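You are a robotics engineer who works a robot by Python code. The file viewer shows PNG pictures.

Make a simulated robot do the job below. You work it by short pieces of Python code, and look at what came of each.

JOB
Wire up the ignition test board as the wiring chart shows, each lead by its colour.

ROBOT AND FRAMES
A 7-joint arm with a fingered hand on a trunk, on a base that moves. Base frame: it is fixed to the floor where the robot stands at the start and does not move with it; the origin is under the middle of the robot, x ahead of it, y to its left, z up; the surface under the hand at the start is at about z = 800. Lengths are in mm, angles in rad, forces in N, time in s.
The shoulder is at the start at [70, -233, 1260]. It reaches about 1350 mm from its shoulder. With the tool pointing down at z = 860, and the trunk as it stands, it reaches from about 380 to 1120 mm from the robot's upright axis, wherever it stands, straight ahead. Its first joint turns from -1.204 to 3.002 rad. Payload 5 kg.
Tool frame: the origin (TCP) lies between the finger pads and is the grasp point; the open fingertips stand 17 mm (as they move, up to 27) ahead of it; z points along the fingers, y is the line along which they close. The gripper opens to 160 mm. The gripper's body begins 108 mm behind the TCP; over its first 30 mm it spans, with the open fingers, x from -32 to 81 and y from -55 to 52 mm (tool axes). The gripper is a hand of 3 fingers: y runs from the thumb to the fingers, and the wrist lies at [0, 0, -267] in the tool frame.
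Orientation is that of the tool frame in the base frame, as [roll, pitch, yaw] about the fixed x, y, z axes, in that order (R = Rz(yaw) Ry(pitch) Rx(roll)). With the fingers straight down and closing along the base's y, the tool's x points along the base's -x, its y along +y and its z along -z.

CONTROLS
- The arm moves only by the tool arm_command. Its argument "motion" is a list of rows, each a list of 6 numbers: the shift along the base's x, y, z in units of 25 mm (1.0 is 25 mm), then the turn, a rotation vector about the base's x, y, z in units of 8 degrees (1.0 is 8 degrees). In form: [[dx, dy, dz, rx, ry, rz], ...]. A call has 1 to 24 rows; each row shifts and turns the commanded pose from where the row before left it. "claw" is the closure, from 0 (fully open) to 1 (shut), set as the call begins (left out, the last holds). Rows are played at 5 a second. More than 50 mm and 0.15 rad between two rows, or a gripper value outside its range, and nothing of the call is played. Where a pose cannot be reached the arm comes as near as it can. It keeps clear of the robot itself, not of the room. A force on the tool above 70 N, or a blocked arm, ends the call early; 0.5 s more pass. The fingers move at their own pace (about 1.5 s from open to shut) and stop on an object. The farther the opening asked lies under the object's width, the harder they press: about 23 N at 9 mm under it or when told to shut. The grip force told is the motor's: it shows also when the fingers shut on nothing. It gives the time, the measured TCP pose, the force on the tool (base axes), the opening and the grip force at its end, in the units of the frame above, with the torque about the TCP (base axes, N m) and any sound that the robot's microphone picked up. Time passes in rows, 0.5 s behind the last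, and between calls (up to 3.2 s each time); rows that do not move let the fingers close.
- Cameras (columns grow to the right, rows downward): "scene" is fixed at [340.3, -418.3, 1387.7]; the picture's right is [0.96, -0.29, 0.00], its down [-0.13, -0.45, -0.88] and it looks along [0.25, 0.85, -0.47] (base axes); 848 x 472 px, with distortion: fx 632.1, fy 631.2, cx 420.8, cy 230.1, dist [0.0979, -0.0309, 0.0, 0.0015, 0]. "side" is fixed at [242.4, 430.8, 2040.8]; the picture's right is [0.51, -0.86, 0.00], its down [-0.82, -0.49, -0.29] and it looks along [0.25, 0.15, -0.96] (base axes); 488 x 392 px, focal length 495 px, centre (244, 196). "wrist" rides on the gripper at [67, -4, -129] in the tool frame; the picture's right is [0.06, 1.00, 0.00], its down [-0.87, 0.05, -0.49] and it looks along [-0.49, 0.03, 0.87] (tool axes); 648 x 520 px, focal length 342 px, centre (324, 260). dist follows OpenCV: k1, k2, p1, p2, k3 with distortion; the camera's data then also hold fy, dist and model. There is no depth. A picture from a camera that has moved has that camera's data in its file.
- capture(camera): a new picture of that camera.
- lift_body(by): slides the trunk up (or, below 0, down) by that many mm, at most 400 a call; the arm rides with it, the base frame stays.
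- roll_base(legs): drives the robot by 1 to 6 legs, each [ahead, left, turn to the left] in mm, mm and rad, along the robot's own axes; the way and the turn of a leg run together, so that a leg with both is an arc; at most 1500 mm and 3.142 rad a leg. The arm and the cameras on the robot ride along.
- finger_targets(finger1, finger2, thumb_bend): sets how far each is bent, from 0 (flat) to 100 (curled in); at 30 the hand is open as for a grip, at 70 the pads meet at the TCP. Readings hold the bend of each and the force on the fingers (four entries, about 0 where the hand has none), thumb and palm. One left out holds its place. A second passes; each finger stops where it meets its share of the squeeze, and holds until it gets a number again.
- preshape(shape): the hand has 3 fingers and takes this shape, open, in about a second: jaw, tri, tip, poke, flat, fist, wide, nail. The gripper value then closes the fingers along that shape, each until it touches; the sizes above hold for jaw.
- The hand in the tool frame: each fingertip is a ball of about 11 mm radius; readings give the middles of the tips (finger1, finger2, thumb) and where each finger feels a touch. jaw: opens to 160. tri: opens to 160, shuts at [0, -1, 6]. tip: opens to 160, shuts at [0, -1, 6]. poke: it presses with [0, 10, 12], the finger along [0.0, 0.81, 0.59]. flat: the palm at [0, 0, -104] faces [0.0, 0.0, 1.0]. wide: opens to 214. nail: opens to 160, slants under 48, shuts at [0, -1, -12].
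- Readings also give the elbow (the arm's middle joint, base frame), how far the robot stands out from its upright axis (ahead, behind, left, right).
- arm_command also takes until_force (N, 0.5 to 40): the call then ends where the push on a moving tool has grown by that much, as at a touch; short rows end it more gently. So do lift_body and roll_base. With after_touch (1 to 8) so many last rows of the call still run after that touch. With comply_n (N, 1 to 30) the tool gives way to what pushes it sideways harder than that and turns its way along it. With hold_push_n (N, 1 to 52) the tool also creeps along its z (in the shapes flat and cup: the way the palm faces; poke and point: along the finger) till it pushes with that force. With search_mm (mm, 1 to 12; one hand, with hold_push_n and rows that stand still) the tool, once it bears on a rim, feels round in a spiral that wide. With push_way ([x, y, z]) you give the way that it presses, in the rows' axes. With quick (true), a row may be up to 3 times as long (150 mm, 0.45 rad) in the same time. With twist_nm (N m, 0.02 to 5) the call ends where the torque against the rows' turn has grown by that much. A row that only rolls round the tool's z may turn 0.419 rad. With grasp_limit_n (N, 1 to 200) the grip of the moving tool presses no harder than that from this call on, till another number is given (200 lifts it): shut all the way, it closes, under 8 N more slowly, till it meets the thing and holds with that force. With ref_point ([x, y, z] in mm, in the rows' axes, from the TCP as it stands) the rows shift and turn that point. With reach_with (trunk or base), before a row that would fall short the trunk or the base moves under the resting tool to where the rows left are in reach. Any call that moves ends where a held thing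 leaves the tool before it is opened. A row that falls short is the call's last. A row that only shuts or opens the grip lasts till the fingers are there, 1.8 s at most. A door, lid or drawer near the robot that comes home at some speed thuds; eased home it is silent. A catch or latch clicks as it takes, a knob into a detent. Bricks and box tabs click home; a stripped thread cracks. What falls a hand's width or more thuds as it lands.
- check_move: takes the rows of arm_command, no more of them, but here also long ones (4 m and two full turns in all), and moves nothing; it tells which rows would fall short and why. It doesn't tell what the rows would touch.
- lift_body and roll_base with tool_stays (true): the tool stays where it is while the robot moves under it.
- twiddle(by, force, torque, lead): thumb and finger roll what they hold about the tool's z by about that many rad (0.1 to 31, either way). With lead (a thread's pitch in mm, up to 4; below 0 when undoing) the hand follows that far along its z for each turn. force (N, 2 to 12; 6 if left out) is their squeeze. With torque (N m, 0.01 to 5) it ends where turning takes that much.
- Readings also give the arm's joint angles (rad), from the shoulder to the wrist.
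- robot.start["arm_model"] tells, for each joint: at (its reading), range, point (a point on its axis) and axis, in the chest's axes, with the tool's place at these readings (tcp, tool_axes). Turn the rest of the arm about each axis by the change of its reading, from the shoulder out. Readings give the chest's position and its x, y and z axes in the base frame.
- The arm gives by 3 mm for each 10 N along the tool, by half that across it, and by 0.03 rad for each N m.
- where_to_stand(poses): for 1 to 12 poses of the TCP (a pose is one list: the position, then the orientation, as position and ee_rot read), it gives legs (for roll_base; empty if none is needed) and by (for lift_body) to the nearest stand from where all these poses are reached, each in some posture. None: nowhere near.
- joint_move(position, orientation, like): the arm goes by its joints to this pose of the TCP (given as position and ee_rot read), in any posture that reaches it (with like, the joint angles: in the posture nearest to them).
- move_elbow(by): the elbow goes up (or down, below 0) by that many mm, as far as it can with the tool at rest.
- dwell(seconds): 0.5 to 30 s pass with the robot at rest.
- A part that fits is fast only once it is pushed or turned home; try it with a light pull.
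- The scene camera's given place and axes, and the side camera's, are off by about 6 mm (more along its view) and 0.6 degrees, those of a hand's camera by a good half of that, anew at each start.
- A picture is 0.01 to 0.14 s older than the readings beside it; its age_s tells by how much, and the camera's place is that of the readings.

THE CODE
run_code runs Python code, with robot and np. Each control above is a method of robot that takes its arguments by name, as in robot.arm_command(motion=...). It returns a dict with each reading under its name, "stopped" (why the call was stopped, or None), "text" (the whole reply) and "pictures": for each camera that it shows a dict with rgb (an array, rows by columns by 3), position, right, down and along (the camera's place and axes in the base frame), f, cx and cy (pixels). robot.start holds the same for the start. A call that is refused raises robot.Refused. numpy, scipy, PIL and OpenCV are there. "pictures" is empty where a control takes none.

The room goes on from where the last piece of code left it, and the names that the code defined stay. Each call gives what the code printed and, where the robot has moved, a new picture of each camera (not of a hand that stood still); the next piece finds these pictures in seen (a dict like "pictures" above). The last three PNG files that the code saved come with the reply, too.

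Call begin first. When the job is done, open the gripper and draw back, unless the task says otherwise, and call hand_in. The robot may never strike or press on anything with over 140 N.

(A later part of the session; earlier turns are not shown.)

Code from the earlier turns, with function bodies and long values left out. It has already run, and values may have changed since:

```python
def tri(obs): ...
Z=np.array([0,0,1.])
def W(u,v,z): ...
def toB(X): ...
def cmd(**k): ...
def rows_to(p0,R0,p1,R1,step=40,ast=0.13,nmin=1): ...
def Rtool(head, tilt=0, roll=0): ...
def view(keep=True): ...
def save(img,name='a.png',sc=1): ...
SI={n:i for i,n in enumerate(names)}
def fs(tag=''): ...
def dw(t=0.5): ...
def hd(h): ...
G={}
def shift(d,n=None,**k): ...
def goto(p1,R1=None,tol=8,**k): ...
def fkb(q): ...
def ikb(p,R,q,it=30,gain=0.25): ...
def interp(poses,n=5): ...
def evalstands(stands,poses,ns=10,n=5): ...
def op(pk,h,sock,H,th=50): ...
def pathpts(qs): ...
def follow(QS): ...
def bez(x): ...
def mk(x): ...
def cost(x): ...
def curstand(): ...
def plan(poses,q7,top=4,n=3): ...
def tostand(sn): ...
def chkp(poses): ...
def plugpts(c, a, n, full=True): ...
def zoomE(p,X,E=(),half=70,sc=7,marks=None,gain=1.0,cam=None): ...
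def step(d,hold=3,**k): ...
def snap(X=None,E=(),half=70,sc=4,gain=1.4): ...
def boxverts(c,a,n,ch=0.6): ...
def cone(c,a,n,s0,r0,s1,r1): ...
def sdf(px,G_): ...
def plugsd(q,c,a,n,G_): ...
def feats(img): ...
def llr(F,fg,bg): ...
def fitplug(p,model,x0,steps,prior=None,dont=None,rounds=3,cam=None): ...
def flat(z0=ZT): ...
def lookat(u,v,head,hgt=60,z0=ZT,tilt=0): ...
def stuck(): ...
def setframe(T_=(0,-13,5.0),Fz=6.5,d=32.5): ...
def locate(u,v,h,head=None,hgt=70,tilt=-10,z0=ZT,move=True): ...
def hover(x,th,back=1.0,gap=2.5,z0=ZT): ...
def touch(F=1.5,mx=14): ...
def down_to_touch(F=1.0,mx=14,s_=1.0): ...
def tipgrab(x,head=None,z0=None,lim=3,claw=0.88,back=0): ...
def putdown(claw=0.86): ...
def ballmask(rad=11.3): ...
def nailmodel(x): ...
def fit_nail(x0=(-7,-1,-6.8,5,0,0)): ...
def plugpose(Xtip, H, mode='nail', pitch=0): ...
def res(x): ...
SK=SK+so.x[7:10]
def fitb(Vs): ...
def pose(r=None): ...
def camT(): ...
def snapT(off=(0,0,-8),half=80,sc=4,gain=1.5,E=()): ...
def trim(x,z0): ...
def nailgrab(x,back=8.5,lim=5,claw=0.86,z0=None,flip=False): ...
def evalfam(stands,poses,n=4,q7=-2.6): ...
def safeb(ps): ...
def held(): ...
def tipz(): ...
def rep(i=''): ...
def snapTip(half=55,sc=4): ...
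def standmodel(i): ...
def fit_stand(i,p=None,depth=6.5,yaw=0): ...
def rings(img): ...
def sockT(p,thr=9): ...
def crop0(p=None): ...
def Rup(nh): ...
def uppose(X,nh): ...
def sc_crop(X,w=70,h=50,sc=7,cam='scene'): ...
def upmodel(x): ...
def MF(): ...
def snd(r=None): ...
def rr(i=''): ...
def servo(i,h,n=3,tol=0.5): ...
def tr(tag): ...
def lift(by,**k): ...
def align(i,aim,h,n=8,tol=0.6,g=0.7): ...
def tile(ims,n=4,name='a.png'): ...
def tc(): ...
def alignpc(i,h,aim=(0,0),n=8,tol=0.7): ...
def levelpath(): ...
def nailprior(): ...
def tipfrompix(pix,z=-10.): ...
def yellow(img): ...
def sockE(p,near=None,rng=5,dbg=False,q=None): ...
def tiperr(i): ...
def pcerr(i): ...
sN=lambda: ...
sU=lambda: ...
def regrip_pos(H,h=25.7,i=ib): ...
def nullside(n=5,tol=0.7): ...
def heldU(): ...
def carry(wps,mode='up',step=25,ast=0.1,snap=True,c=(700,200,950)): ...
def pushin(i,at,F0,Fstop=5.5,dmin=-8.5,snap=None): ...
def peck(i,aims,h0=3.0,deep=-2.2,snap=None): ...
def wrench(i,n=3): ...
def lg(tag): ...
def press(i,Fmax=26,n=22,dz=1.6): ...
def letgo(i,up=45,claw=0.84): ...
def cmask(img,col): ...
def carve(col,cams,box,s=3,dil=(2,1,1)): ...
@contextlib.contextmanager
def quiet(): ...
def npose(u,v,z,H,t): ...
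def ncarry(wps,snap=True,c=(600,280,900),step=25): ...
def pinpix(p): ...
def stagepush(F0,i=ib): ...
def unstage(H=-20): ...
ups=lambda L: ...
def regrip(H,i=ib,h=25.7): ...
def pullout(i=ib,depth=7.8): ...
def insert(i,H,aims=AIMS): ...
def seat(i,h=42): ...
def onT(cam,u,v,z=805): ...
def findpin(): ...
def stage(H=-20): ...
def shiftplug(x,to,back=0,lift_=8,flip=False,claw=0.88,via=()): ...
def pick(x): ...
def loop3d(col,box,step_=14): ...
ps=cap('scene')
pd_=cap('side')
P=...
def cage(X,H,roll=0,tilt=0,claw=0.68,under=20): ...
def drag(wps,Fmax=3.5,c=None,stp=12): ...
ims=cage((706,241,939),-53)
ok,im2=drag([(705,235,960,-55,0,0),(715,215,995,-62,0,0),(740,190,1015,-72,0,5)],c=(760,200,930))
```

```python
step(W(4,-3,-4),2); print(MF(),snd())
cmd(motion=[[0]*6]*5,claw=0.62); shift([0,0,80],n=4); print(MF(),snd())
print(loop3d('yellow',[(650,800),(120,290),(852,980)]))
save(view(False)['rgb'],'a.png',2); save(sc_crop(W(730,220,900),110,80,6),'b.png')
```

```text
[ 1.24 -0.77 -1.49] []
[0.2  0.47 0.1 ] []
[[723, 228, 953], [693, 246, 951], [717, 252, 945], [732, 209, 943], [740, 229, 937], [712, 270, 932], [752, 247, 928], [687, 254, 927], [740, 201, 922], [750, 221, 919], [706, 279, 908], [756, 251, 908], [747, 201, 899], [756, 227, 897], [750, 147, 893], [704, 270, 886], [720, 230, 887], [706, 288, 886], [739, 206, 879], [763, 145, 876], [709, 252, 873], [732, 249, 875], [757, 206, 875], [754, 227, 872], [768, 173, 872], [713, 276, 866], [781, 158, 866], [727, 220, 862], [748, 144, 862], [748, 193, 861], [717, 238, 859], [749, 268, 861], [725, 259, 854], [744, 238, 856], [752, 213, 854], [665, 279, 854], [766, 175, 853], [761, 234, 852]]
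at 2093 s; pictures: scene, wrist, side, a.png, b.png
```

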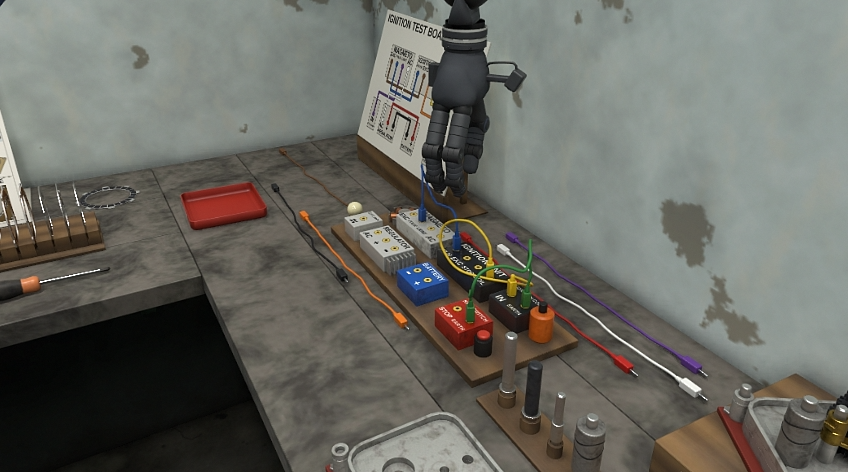

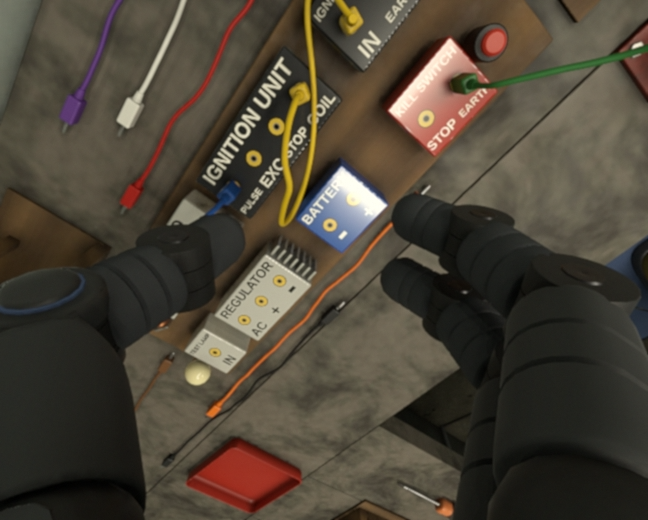

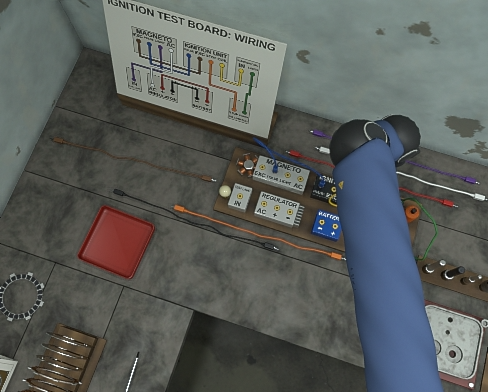

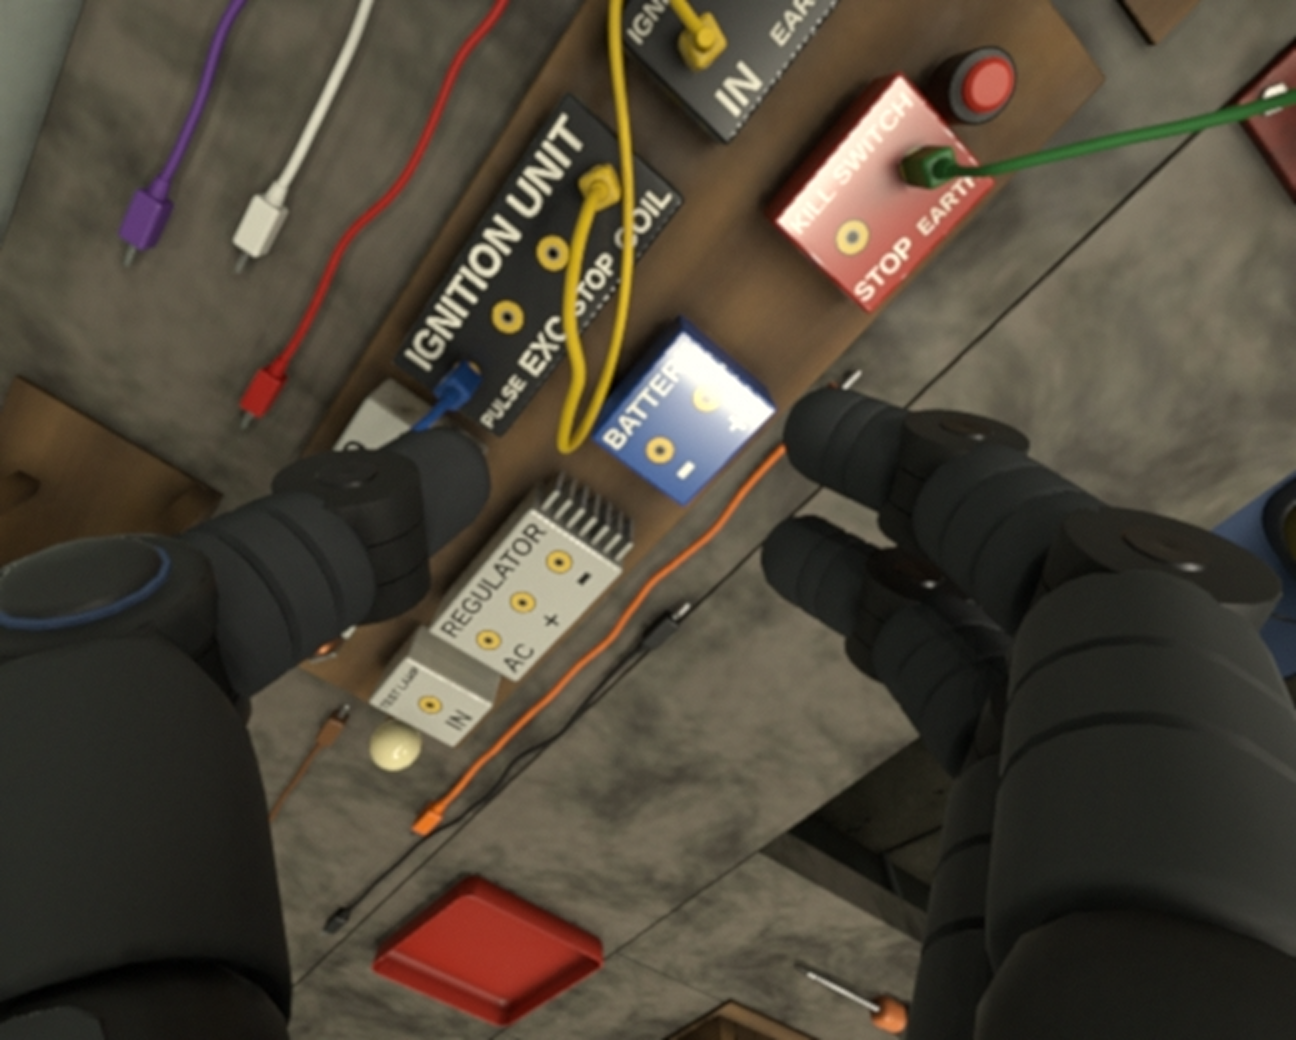

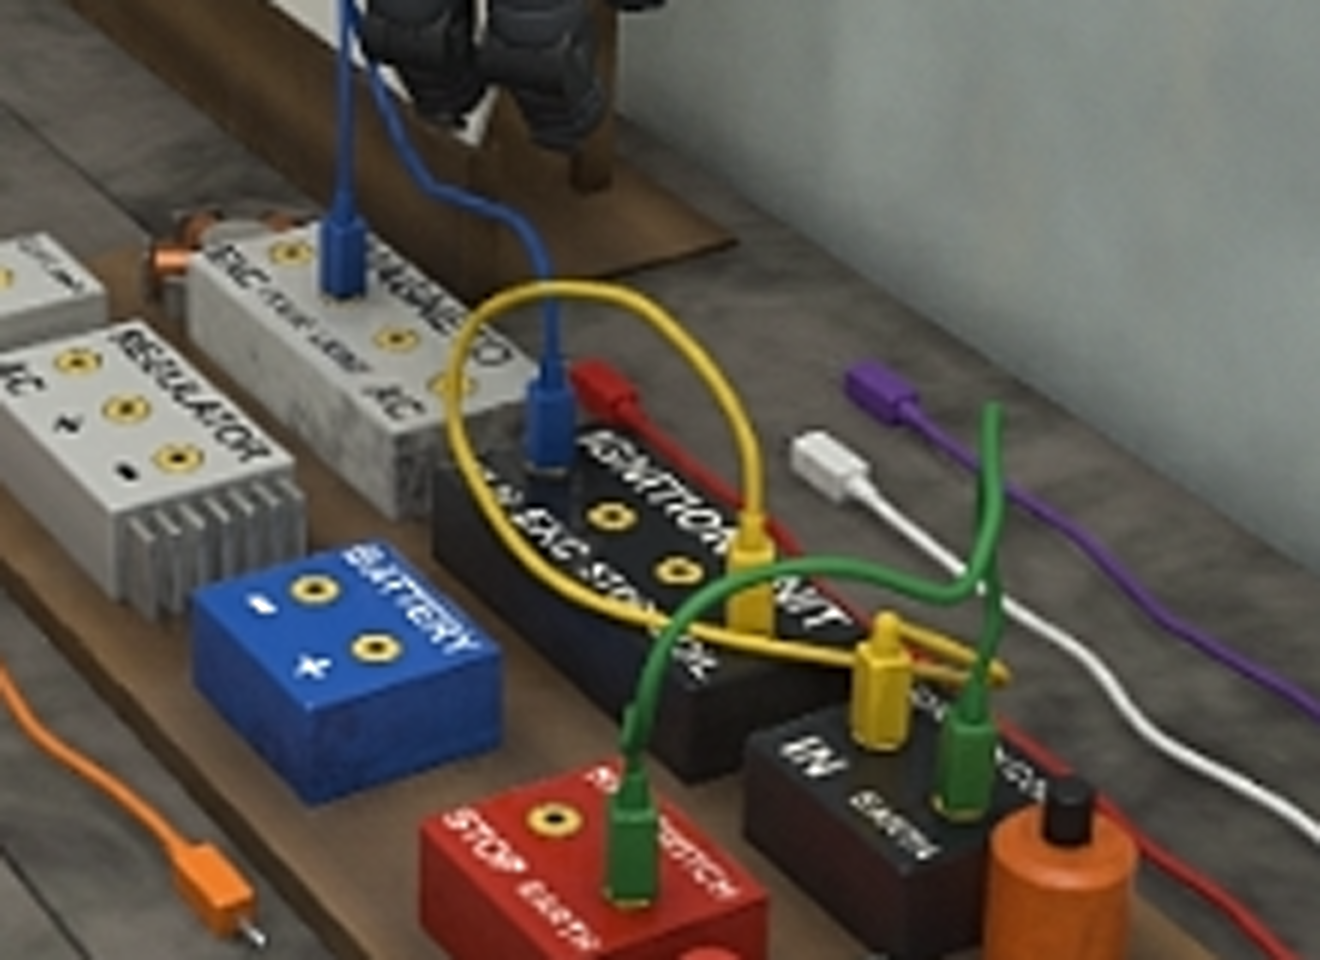

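```python
wp=[(706,250,950,-25,28,0),(725,212,990,20,10,0),(770,182,1000,55,0,-5),(815,168,985,62,0,-15),(848,160,945,62,0,-20)]
print(chkp([(W(690,305,960),Rtool(-60,50)),(W(710,273,903),Rtool(-60,50))]+[(W(*w[:3]),Rtool(*w[3:])) for w in wp]))
R=Rtool(-60,50);X=W(706,278,905)
goto(X-R[:,2]*60+Z*40,R); goto(X-R[:,2]*40,R,step=20); cmd(motion=[[0]*6]*3,claw=0.72)
tile([snapT((0,0,0),120,3),sc_crop(W(730,220,900),110,80,4)],2)
```

```text
True
at 2099 s; pictures: scene, wrist, side, a.png
```

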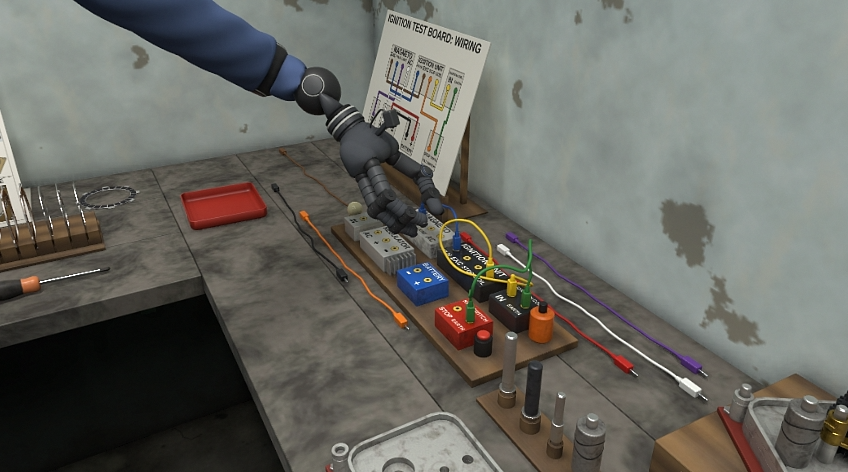

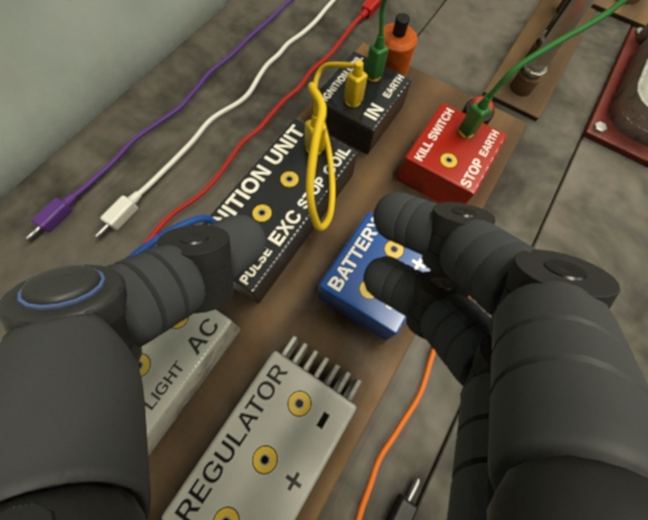

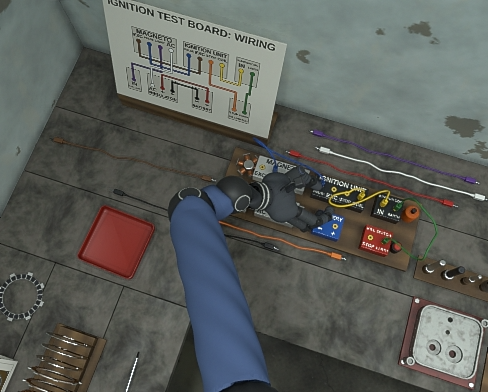

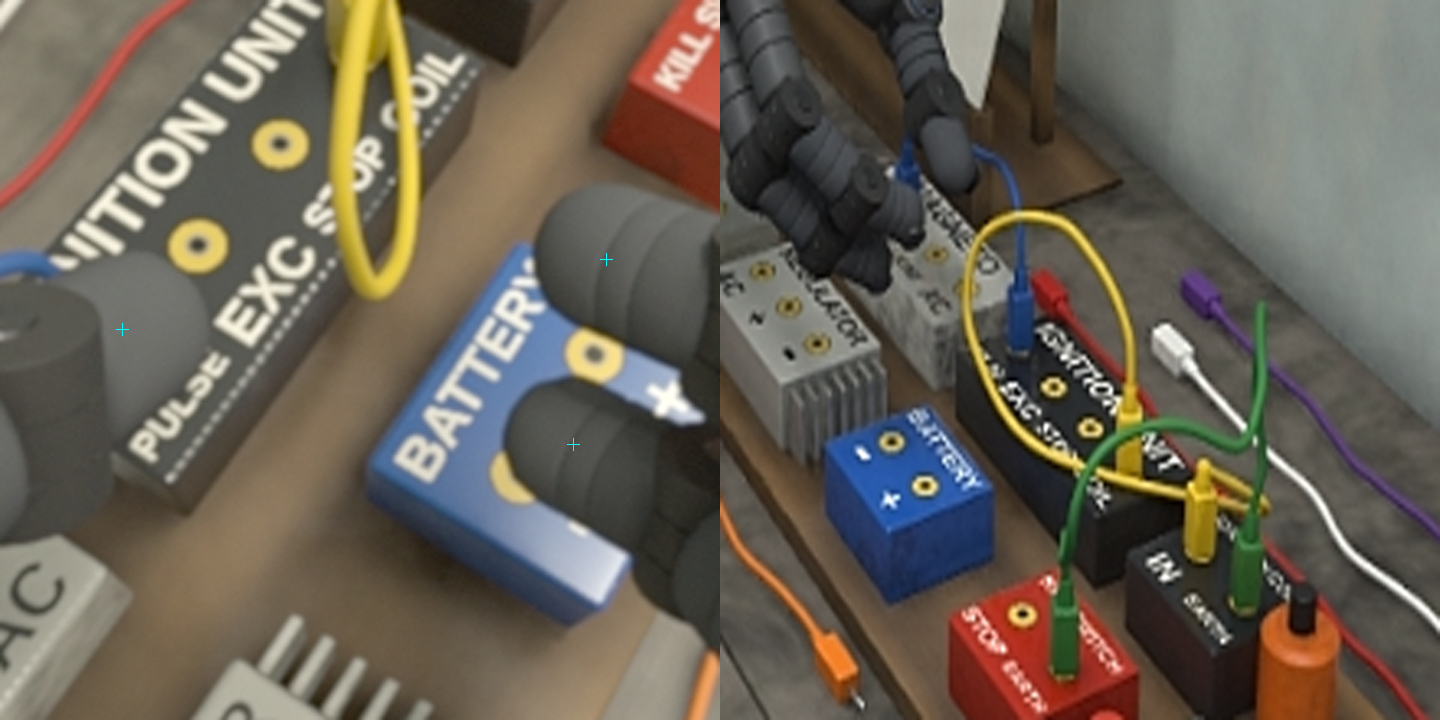

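```python
cmd(motion=[[0]*6]*4,claw=0.82)
goto(X+R[:,2]*6-Z*3,R,step=12); print(MF()); ims=[snapT((0,0,0),120,3)]
cmd(motion=[[0]*6]*7,claw=0.99,grasp_limit_n=4); fs(); ims.append(snapT((0,0,0),120,3))
ok,im2=drag(wp[:3],c=(760,200,930))
tile(ims+im2,3)
```

```text
[-0.17  0.65 -0.8 ]
 [72.0, 70.0, 70.0] [[15.6, 4.0, 6.8], [-14.9, 7.7, 7.1], [0.4, -8.4, 5.8]] [0.0, 0.1, 0.1, 0.1, 0.0, 0.1] 0.0 4.0
(706, 250, 950, -25, 28, 0) Fmax 0.6 [-0.2  0.1 -0.4]
halt at [723. 219. 980.] [ 0.1 -0.3 -4.4] None
at 2121 s; pictures: scene, wrist, side, a.png
```

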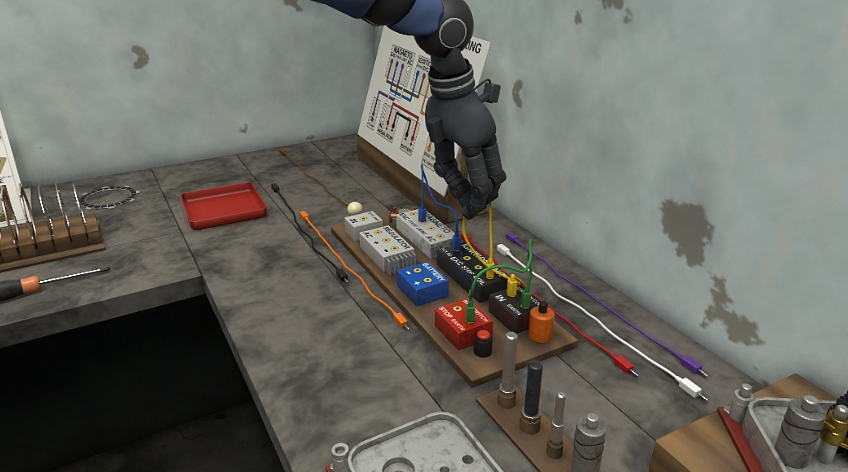

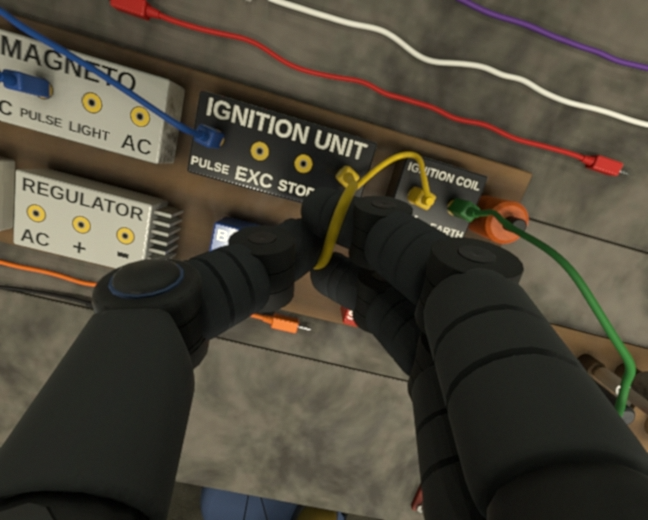

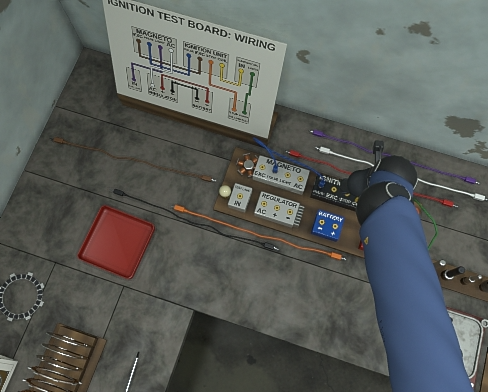

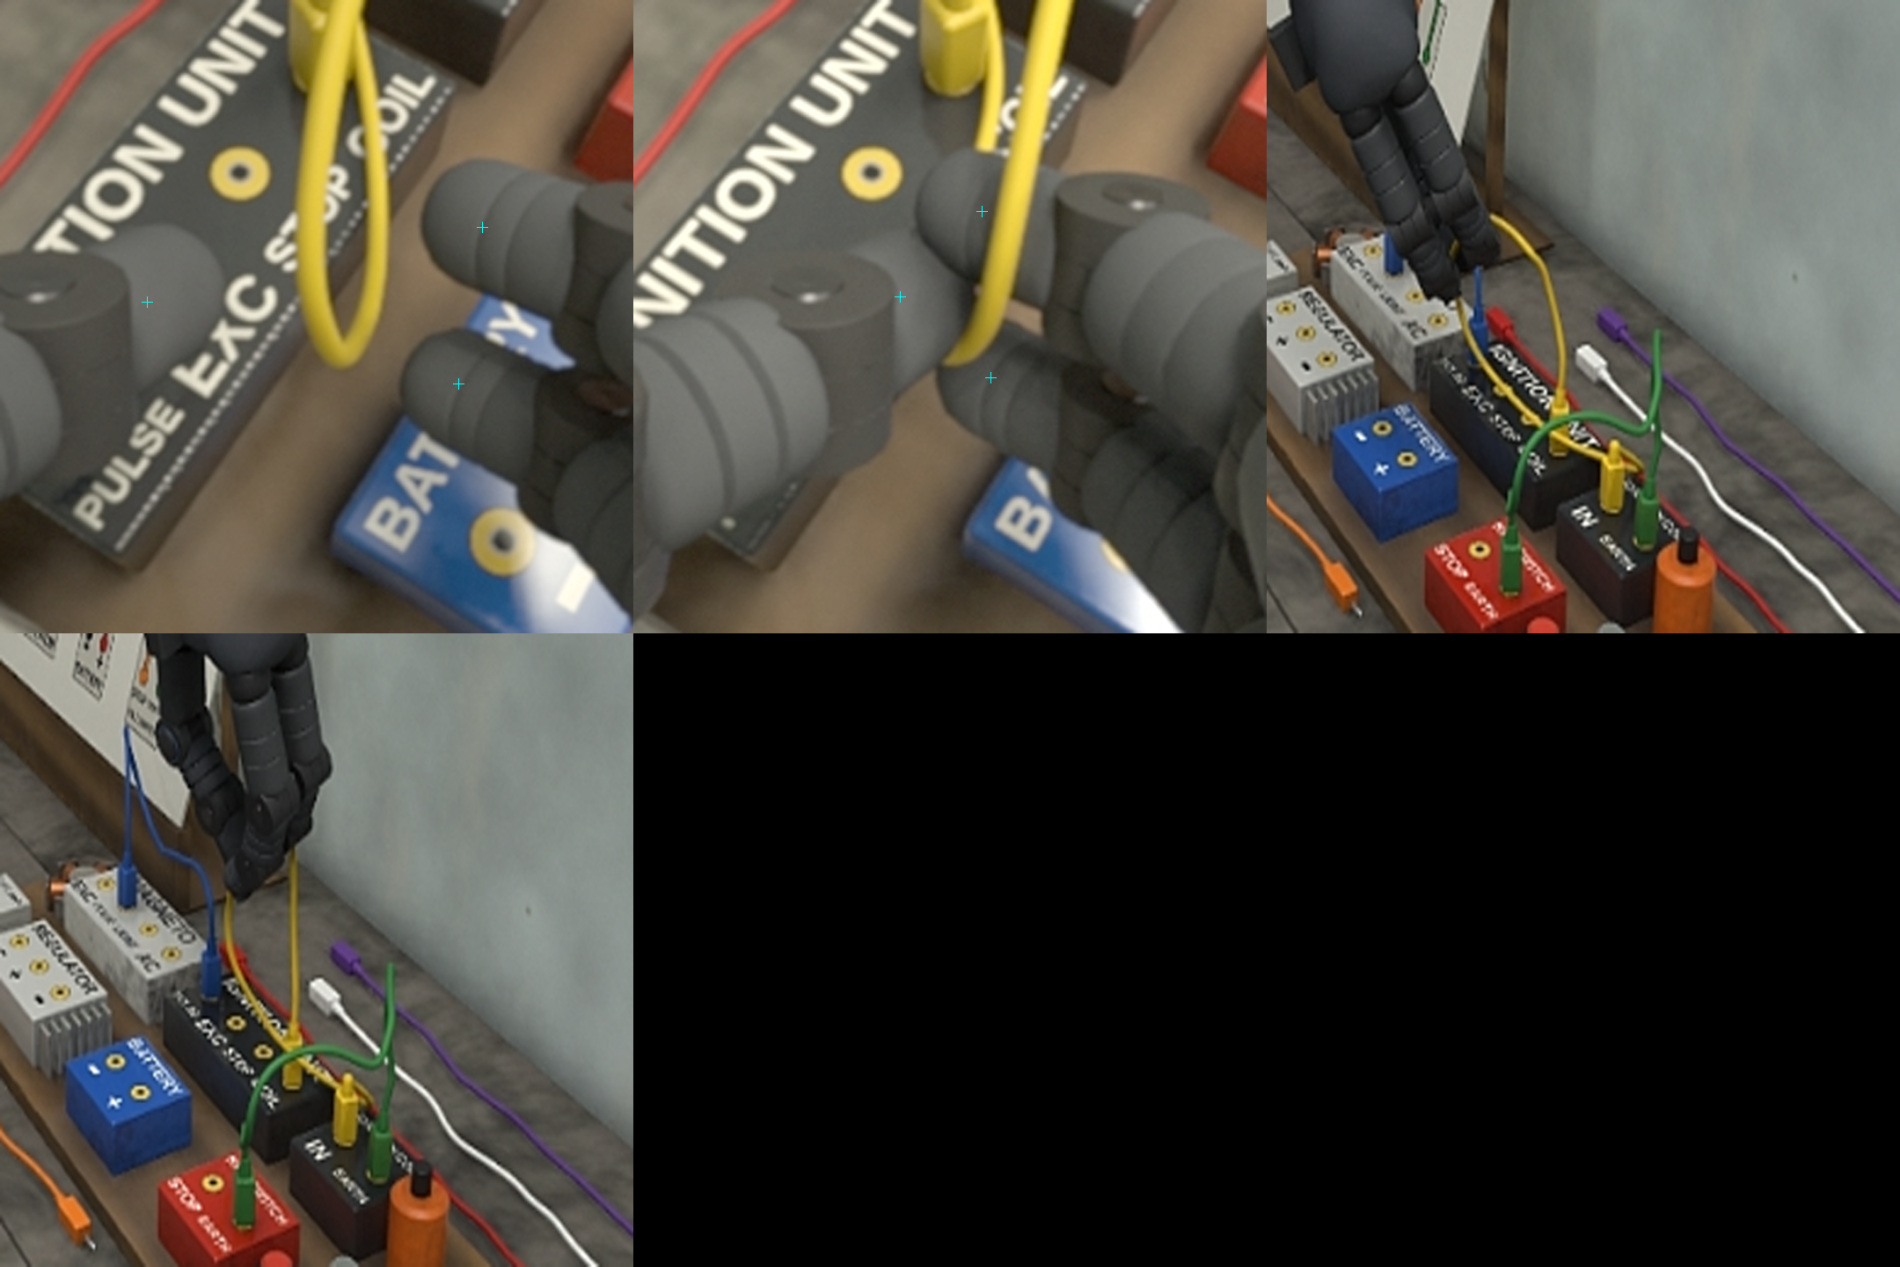

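```python
step([0,0,-8],2)
ok,ims=drag([(735,190,968,35,5,0),(765,170,965,55,0,-5),(800,165,950,62,0,-12),(825,160,922,62,0,-20)],c=(760,200,930))
tile(ims,2)
```

```text
(735, 190, 968, 35, 5, 0) Fmax 0.8 [ 0.3 -0.2 -0. ]
(765, 170, 965, 55, 0, -5) Fmax 0.6 [-0.1 -0.2  0.4]
(800, 165, 950, 62, 0, -12) Fmax 0.3 [ 0.1 -0.   0.2]
(825, 160, 922, 62, 0, -20) Fmax 0.6 [ 0.1 -0.2 -0.3]
at 2140 s; pictures: scene, wrist, side, a.png
```

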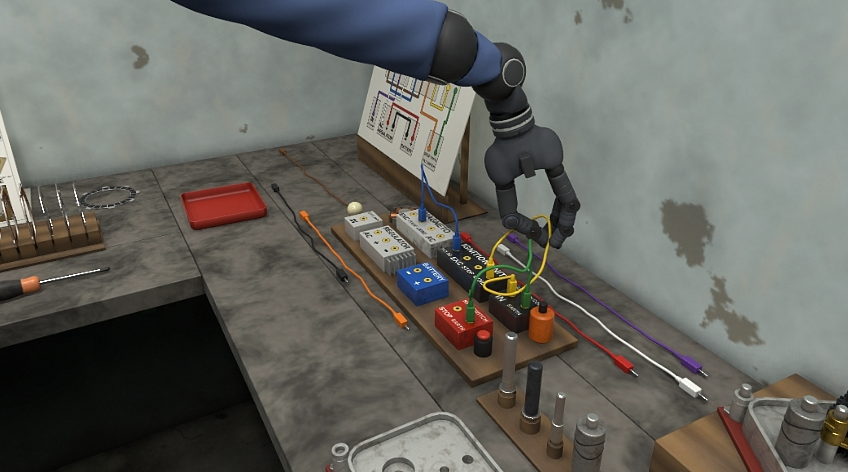

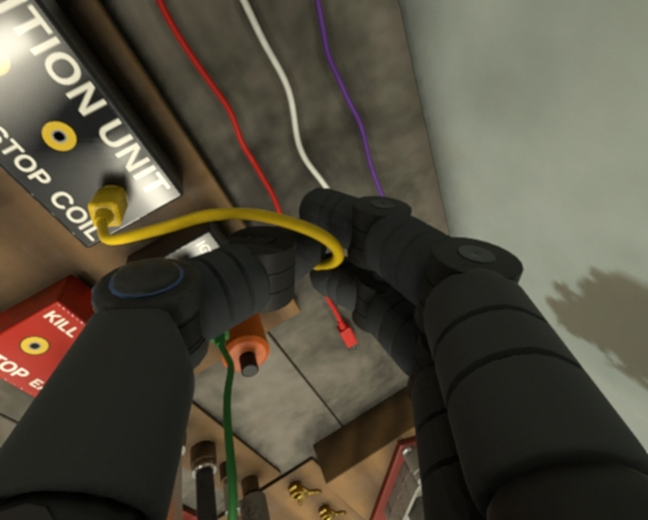

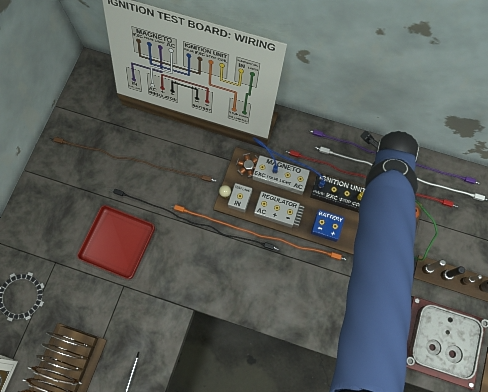

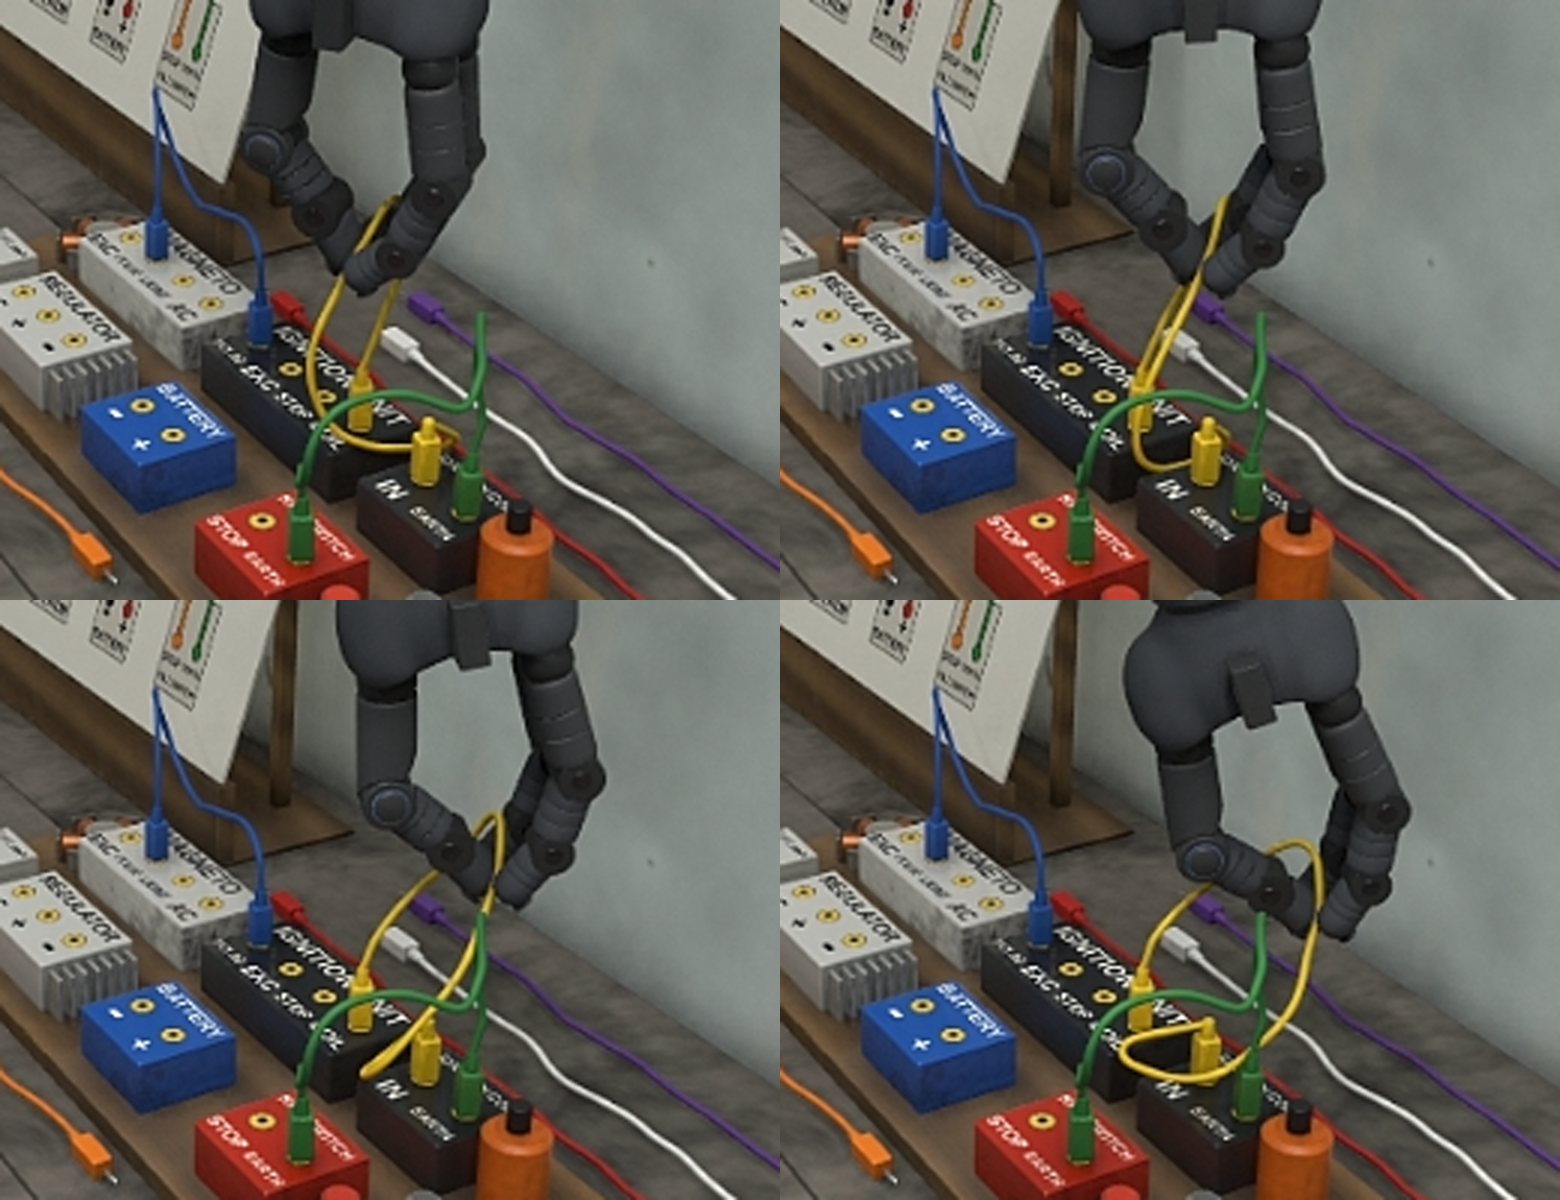

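```python
ok,ims=drag([(838,163,915,62,0,-20)],c=(760,200,930))
cmd(motion=[[0]*6]*5,claw=0.7); ims.append(sc_crop(W(760,200,930),130,100,3))
goto(W(832,163,990),Rtool(62,0,-20),step=15); print(MF(),snd()); ims.append(sc_crop(W(760,200,930),130,100,3))
goto(W(740,330,1060),Rtool(0,5))
print(loop3d('blue',[(720,850),(280,520),(852,1000)]))
tile(ims,3); save(view(False)['rgb'],'b.png',2)
```

```text
(838, 163, 915, 62, 0, -20) Fmax 0.5 [0.  0.4 0.3]
[-0.45  0.3  -2.3 ] []
pose error (np.float64(5.344900432702996), np.float64(0.23084106198671533))
[[723, 297, 947], [774, 460, 940], [766, 439, 938], [783, 481, 934], [760, 414, 927], [767, 456, 919], [791, 496, 917], [761, 326, 911], [762, 433, 918], [775, 479, 914], [768, 347, 906], [762, 414, 905], [775, 370, 900], [755, 311, 895], [798, 504, 896], [756, 434, 893], [780, 392, 895], [800, 482, 889], [762, 333, 887], [787, 415, 887], [796, 456, 880], [756, 451, 877], [754, 423, 875], [791, 435, 877], [804, 498, 874], [754, 307, 870], [800, 474, 867], [758, 331, 863], [752, 434, 855], [765, 349, 861], [802, 512, 854], [752, 310, 852]]
at 2148 s; pictures: scene, wrist, side, a.png, b.png
```

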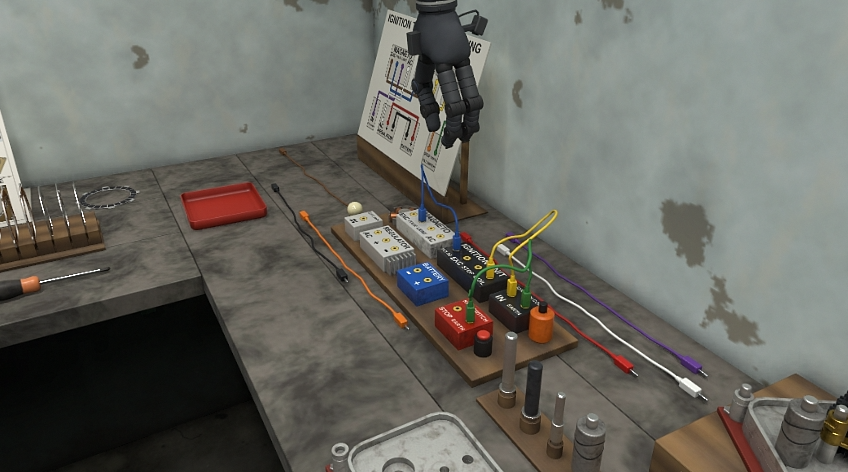

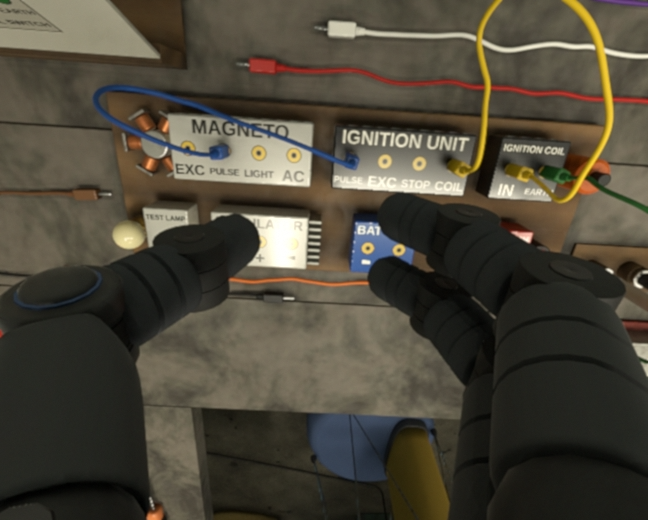

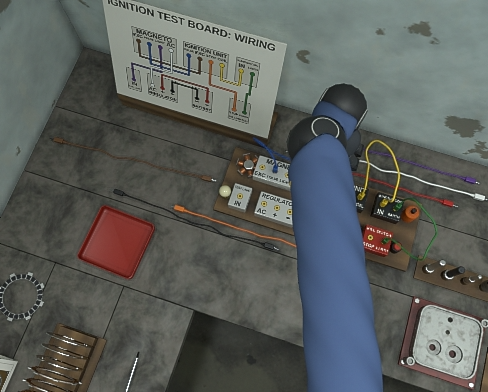

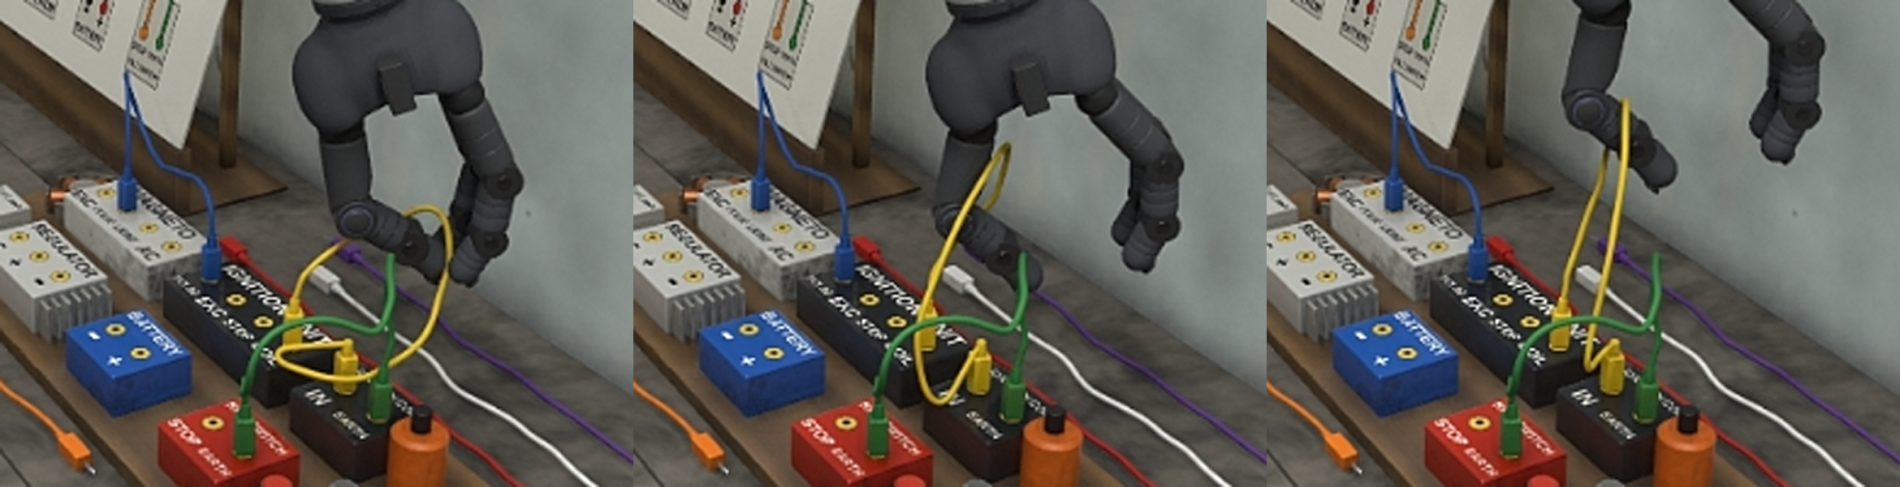

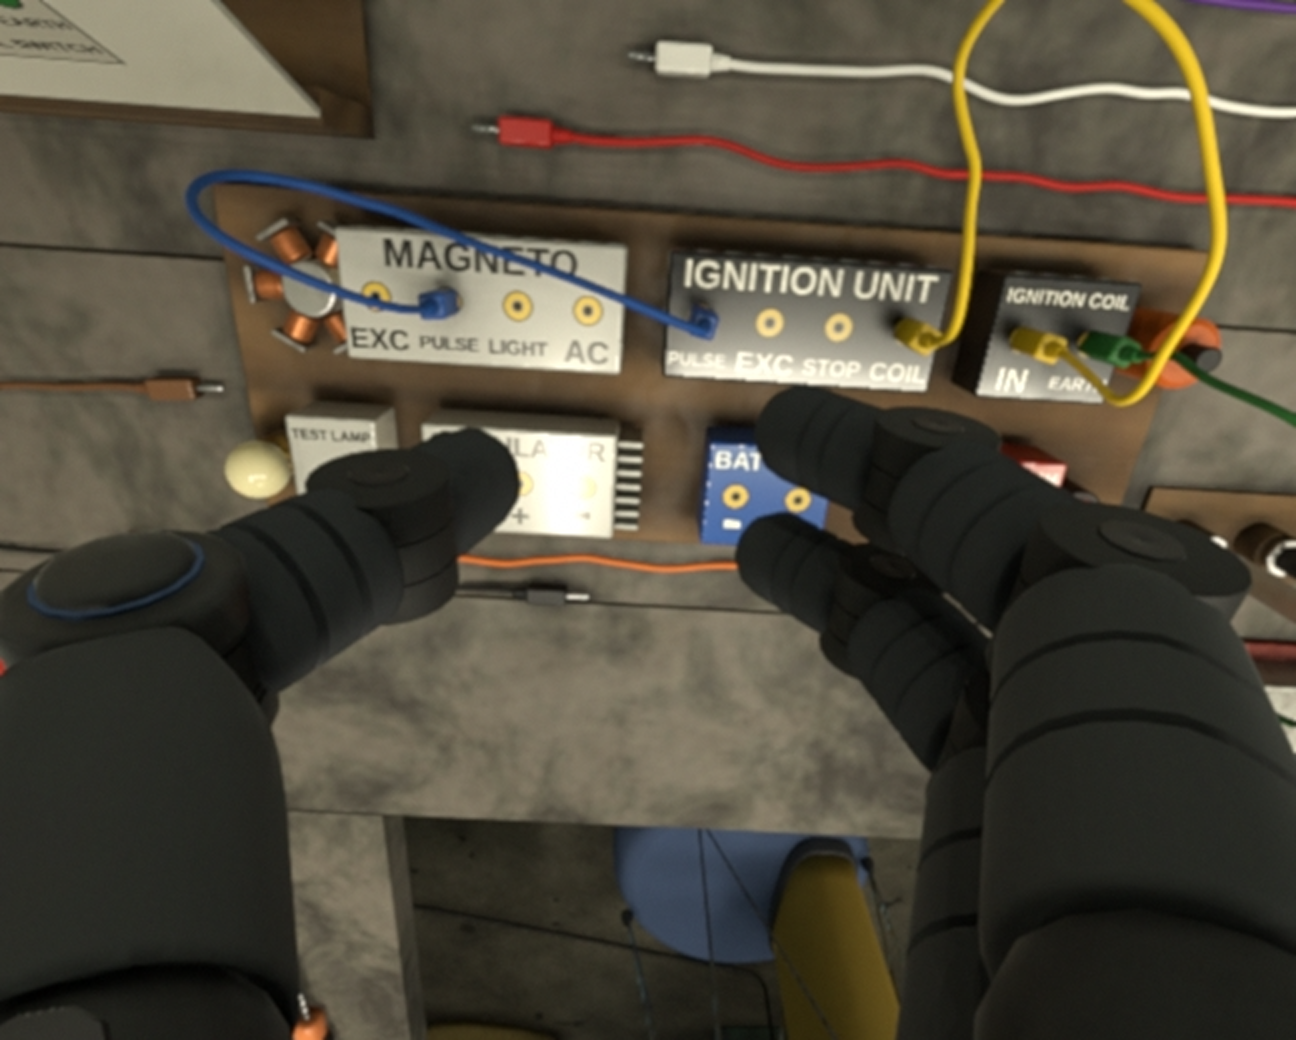

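```python
for a,b in [((491,42.5),(286.7,44)),((445,196),(268.3,138.3))]:
    t=tri([(ps,*a),(pd_,*b)]); print(toB(t[0] if isinstance(t,tuple) else t))
print(onT('wrist',160,57,845),onT('wrist',186,67,801))
print(robot.start['arm_model'])
```

```text
[ 921.05  473.83 1153.29]
[829.02 470.34 873.55]
[828.23 476.99 845.  ] [824.96 470.78 801.  ]
{'at': [2.13663, -0.10437, -1.78024, 1.59174, -1.28439, 0.55327, 1.71688], 'range': [[-1.15192, 2.96706], [-0.40143, 2.56563], [-2.56563, 2.56563], [0.03491, 2.51327], [-1.46608, 1.46608], [-2.00713, 2.00713], [-3.00197, 3.00197]], 'point': [[64.4, -144.7, 0.9], [64.4, -232.6, 0.9], [205.5, -215.0, 91.4], [535.6, -137.3, 293.7], [570.9, 279.0, 211.3], [620.6, 286.1, 131.5], [621.0, 286.0, 76.5]], 'axis': [[0.0, -1.0, 0.0005], [0.5398, -0.0004, -0.8418], [0.8372, 0.1044, 0.5368], [-0.5462, 0.2071, 0.8116], [0.8376, 0.1247, 0.5319], [-0.1458, 0.9893, -0.0025], [0.0079, -0.0013, -1.0]], 'slides': [False, False, False, False, False, False, False], 'tcp': [622.7, 285.7, -135.2], 'tool_axes': [[-1.0, -0.0003, -0.0079], [-0.0003, 1.0, -0.0013], [0.0079, -0.0013, -1.0]]}
at 2148 s; pictures: none, as the robot has not moved
```

```python
wp=[(798,455,945,-140,0,5),(816,428,942,-175,0,0),(818,405,935,-200,0,0)]
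print(chkp([(W(770,468,1000),Rtool(-60,0,0)),(W(778,468,990),Rtool(-110,0,8)),(W(778,468,925),Rtool(-110,0,8))]+[(W(*w[:3]),Rtool(*w[3:])) for w in wp]))
cmd(motion=[[0]*6]*3,claw=0.78)
goto(W(750,440,1020),Rtool(-60,0,0)); goto(W(772,468,990),Rtool(-108,0,8))
tile([snapT((0,0,0),120,3),sc_crop(W(770,440,930),110,80,4)],2)
```

```text
9 would fall short: row 7, 8, 9 (row 7: joint 1 at its end (1 is at the shoulder); short by 11.0 mm and 0.227 rad; no clear posture reaches the last pose from here; it does with the base 0.0 mm ahead and -100.0 to the left; it does with the tool turned by [0.314, -0.419, 0.0] rad about the base axes; with reach_with the robot looks for a place from which the rows are in reach)
fingertips at the last pose, as now bent (base frame): [[701.0, 607.0, 931.0], [730.0, 603.0, 930.0], [706.0, 535.0, 932.0]]
False
at 2154 s; pictures: scene, wrist, side, a.png
```

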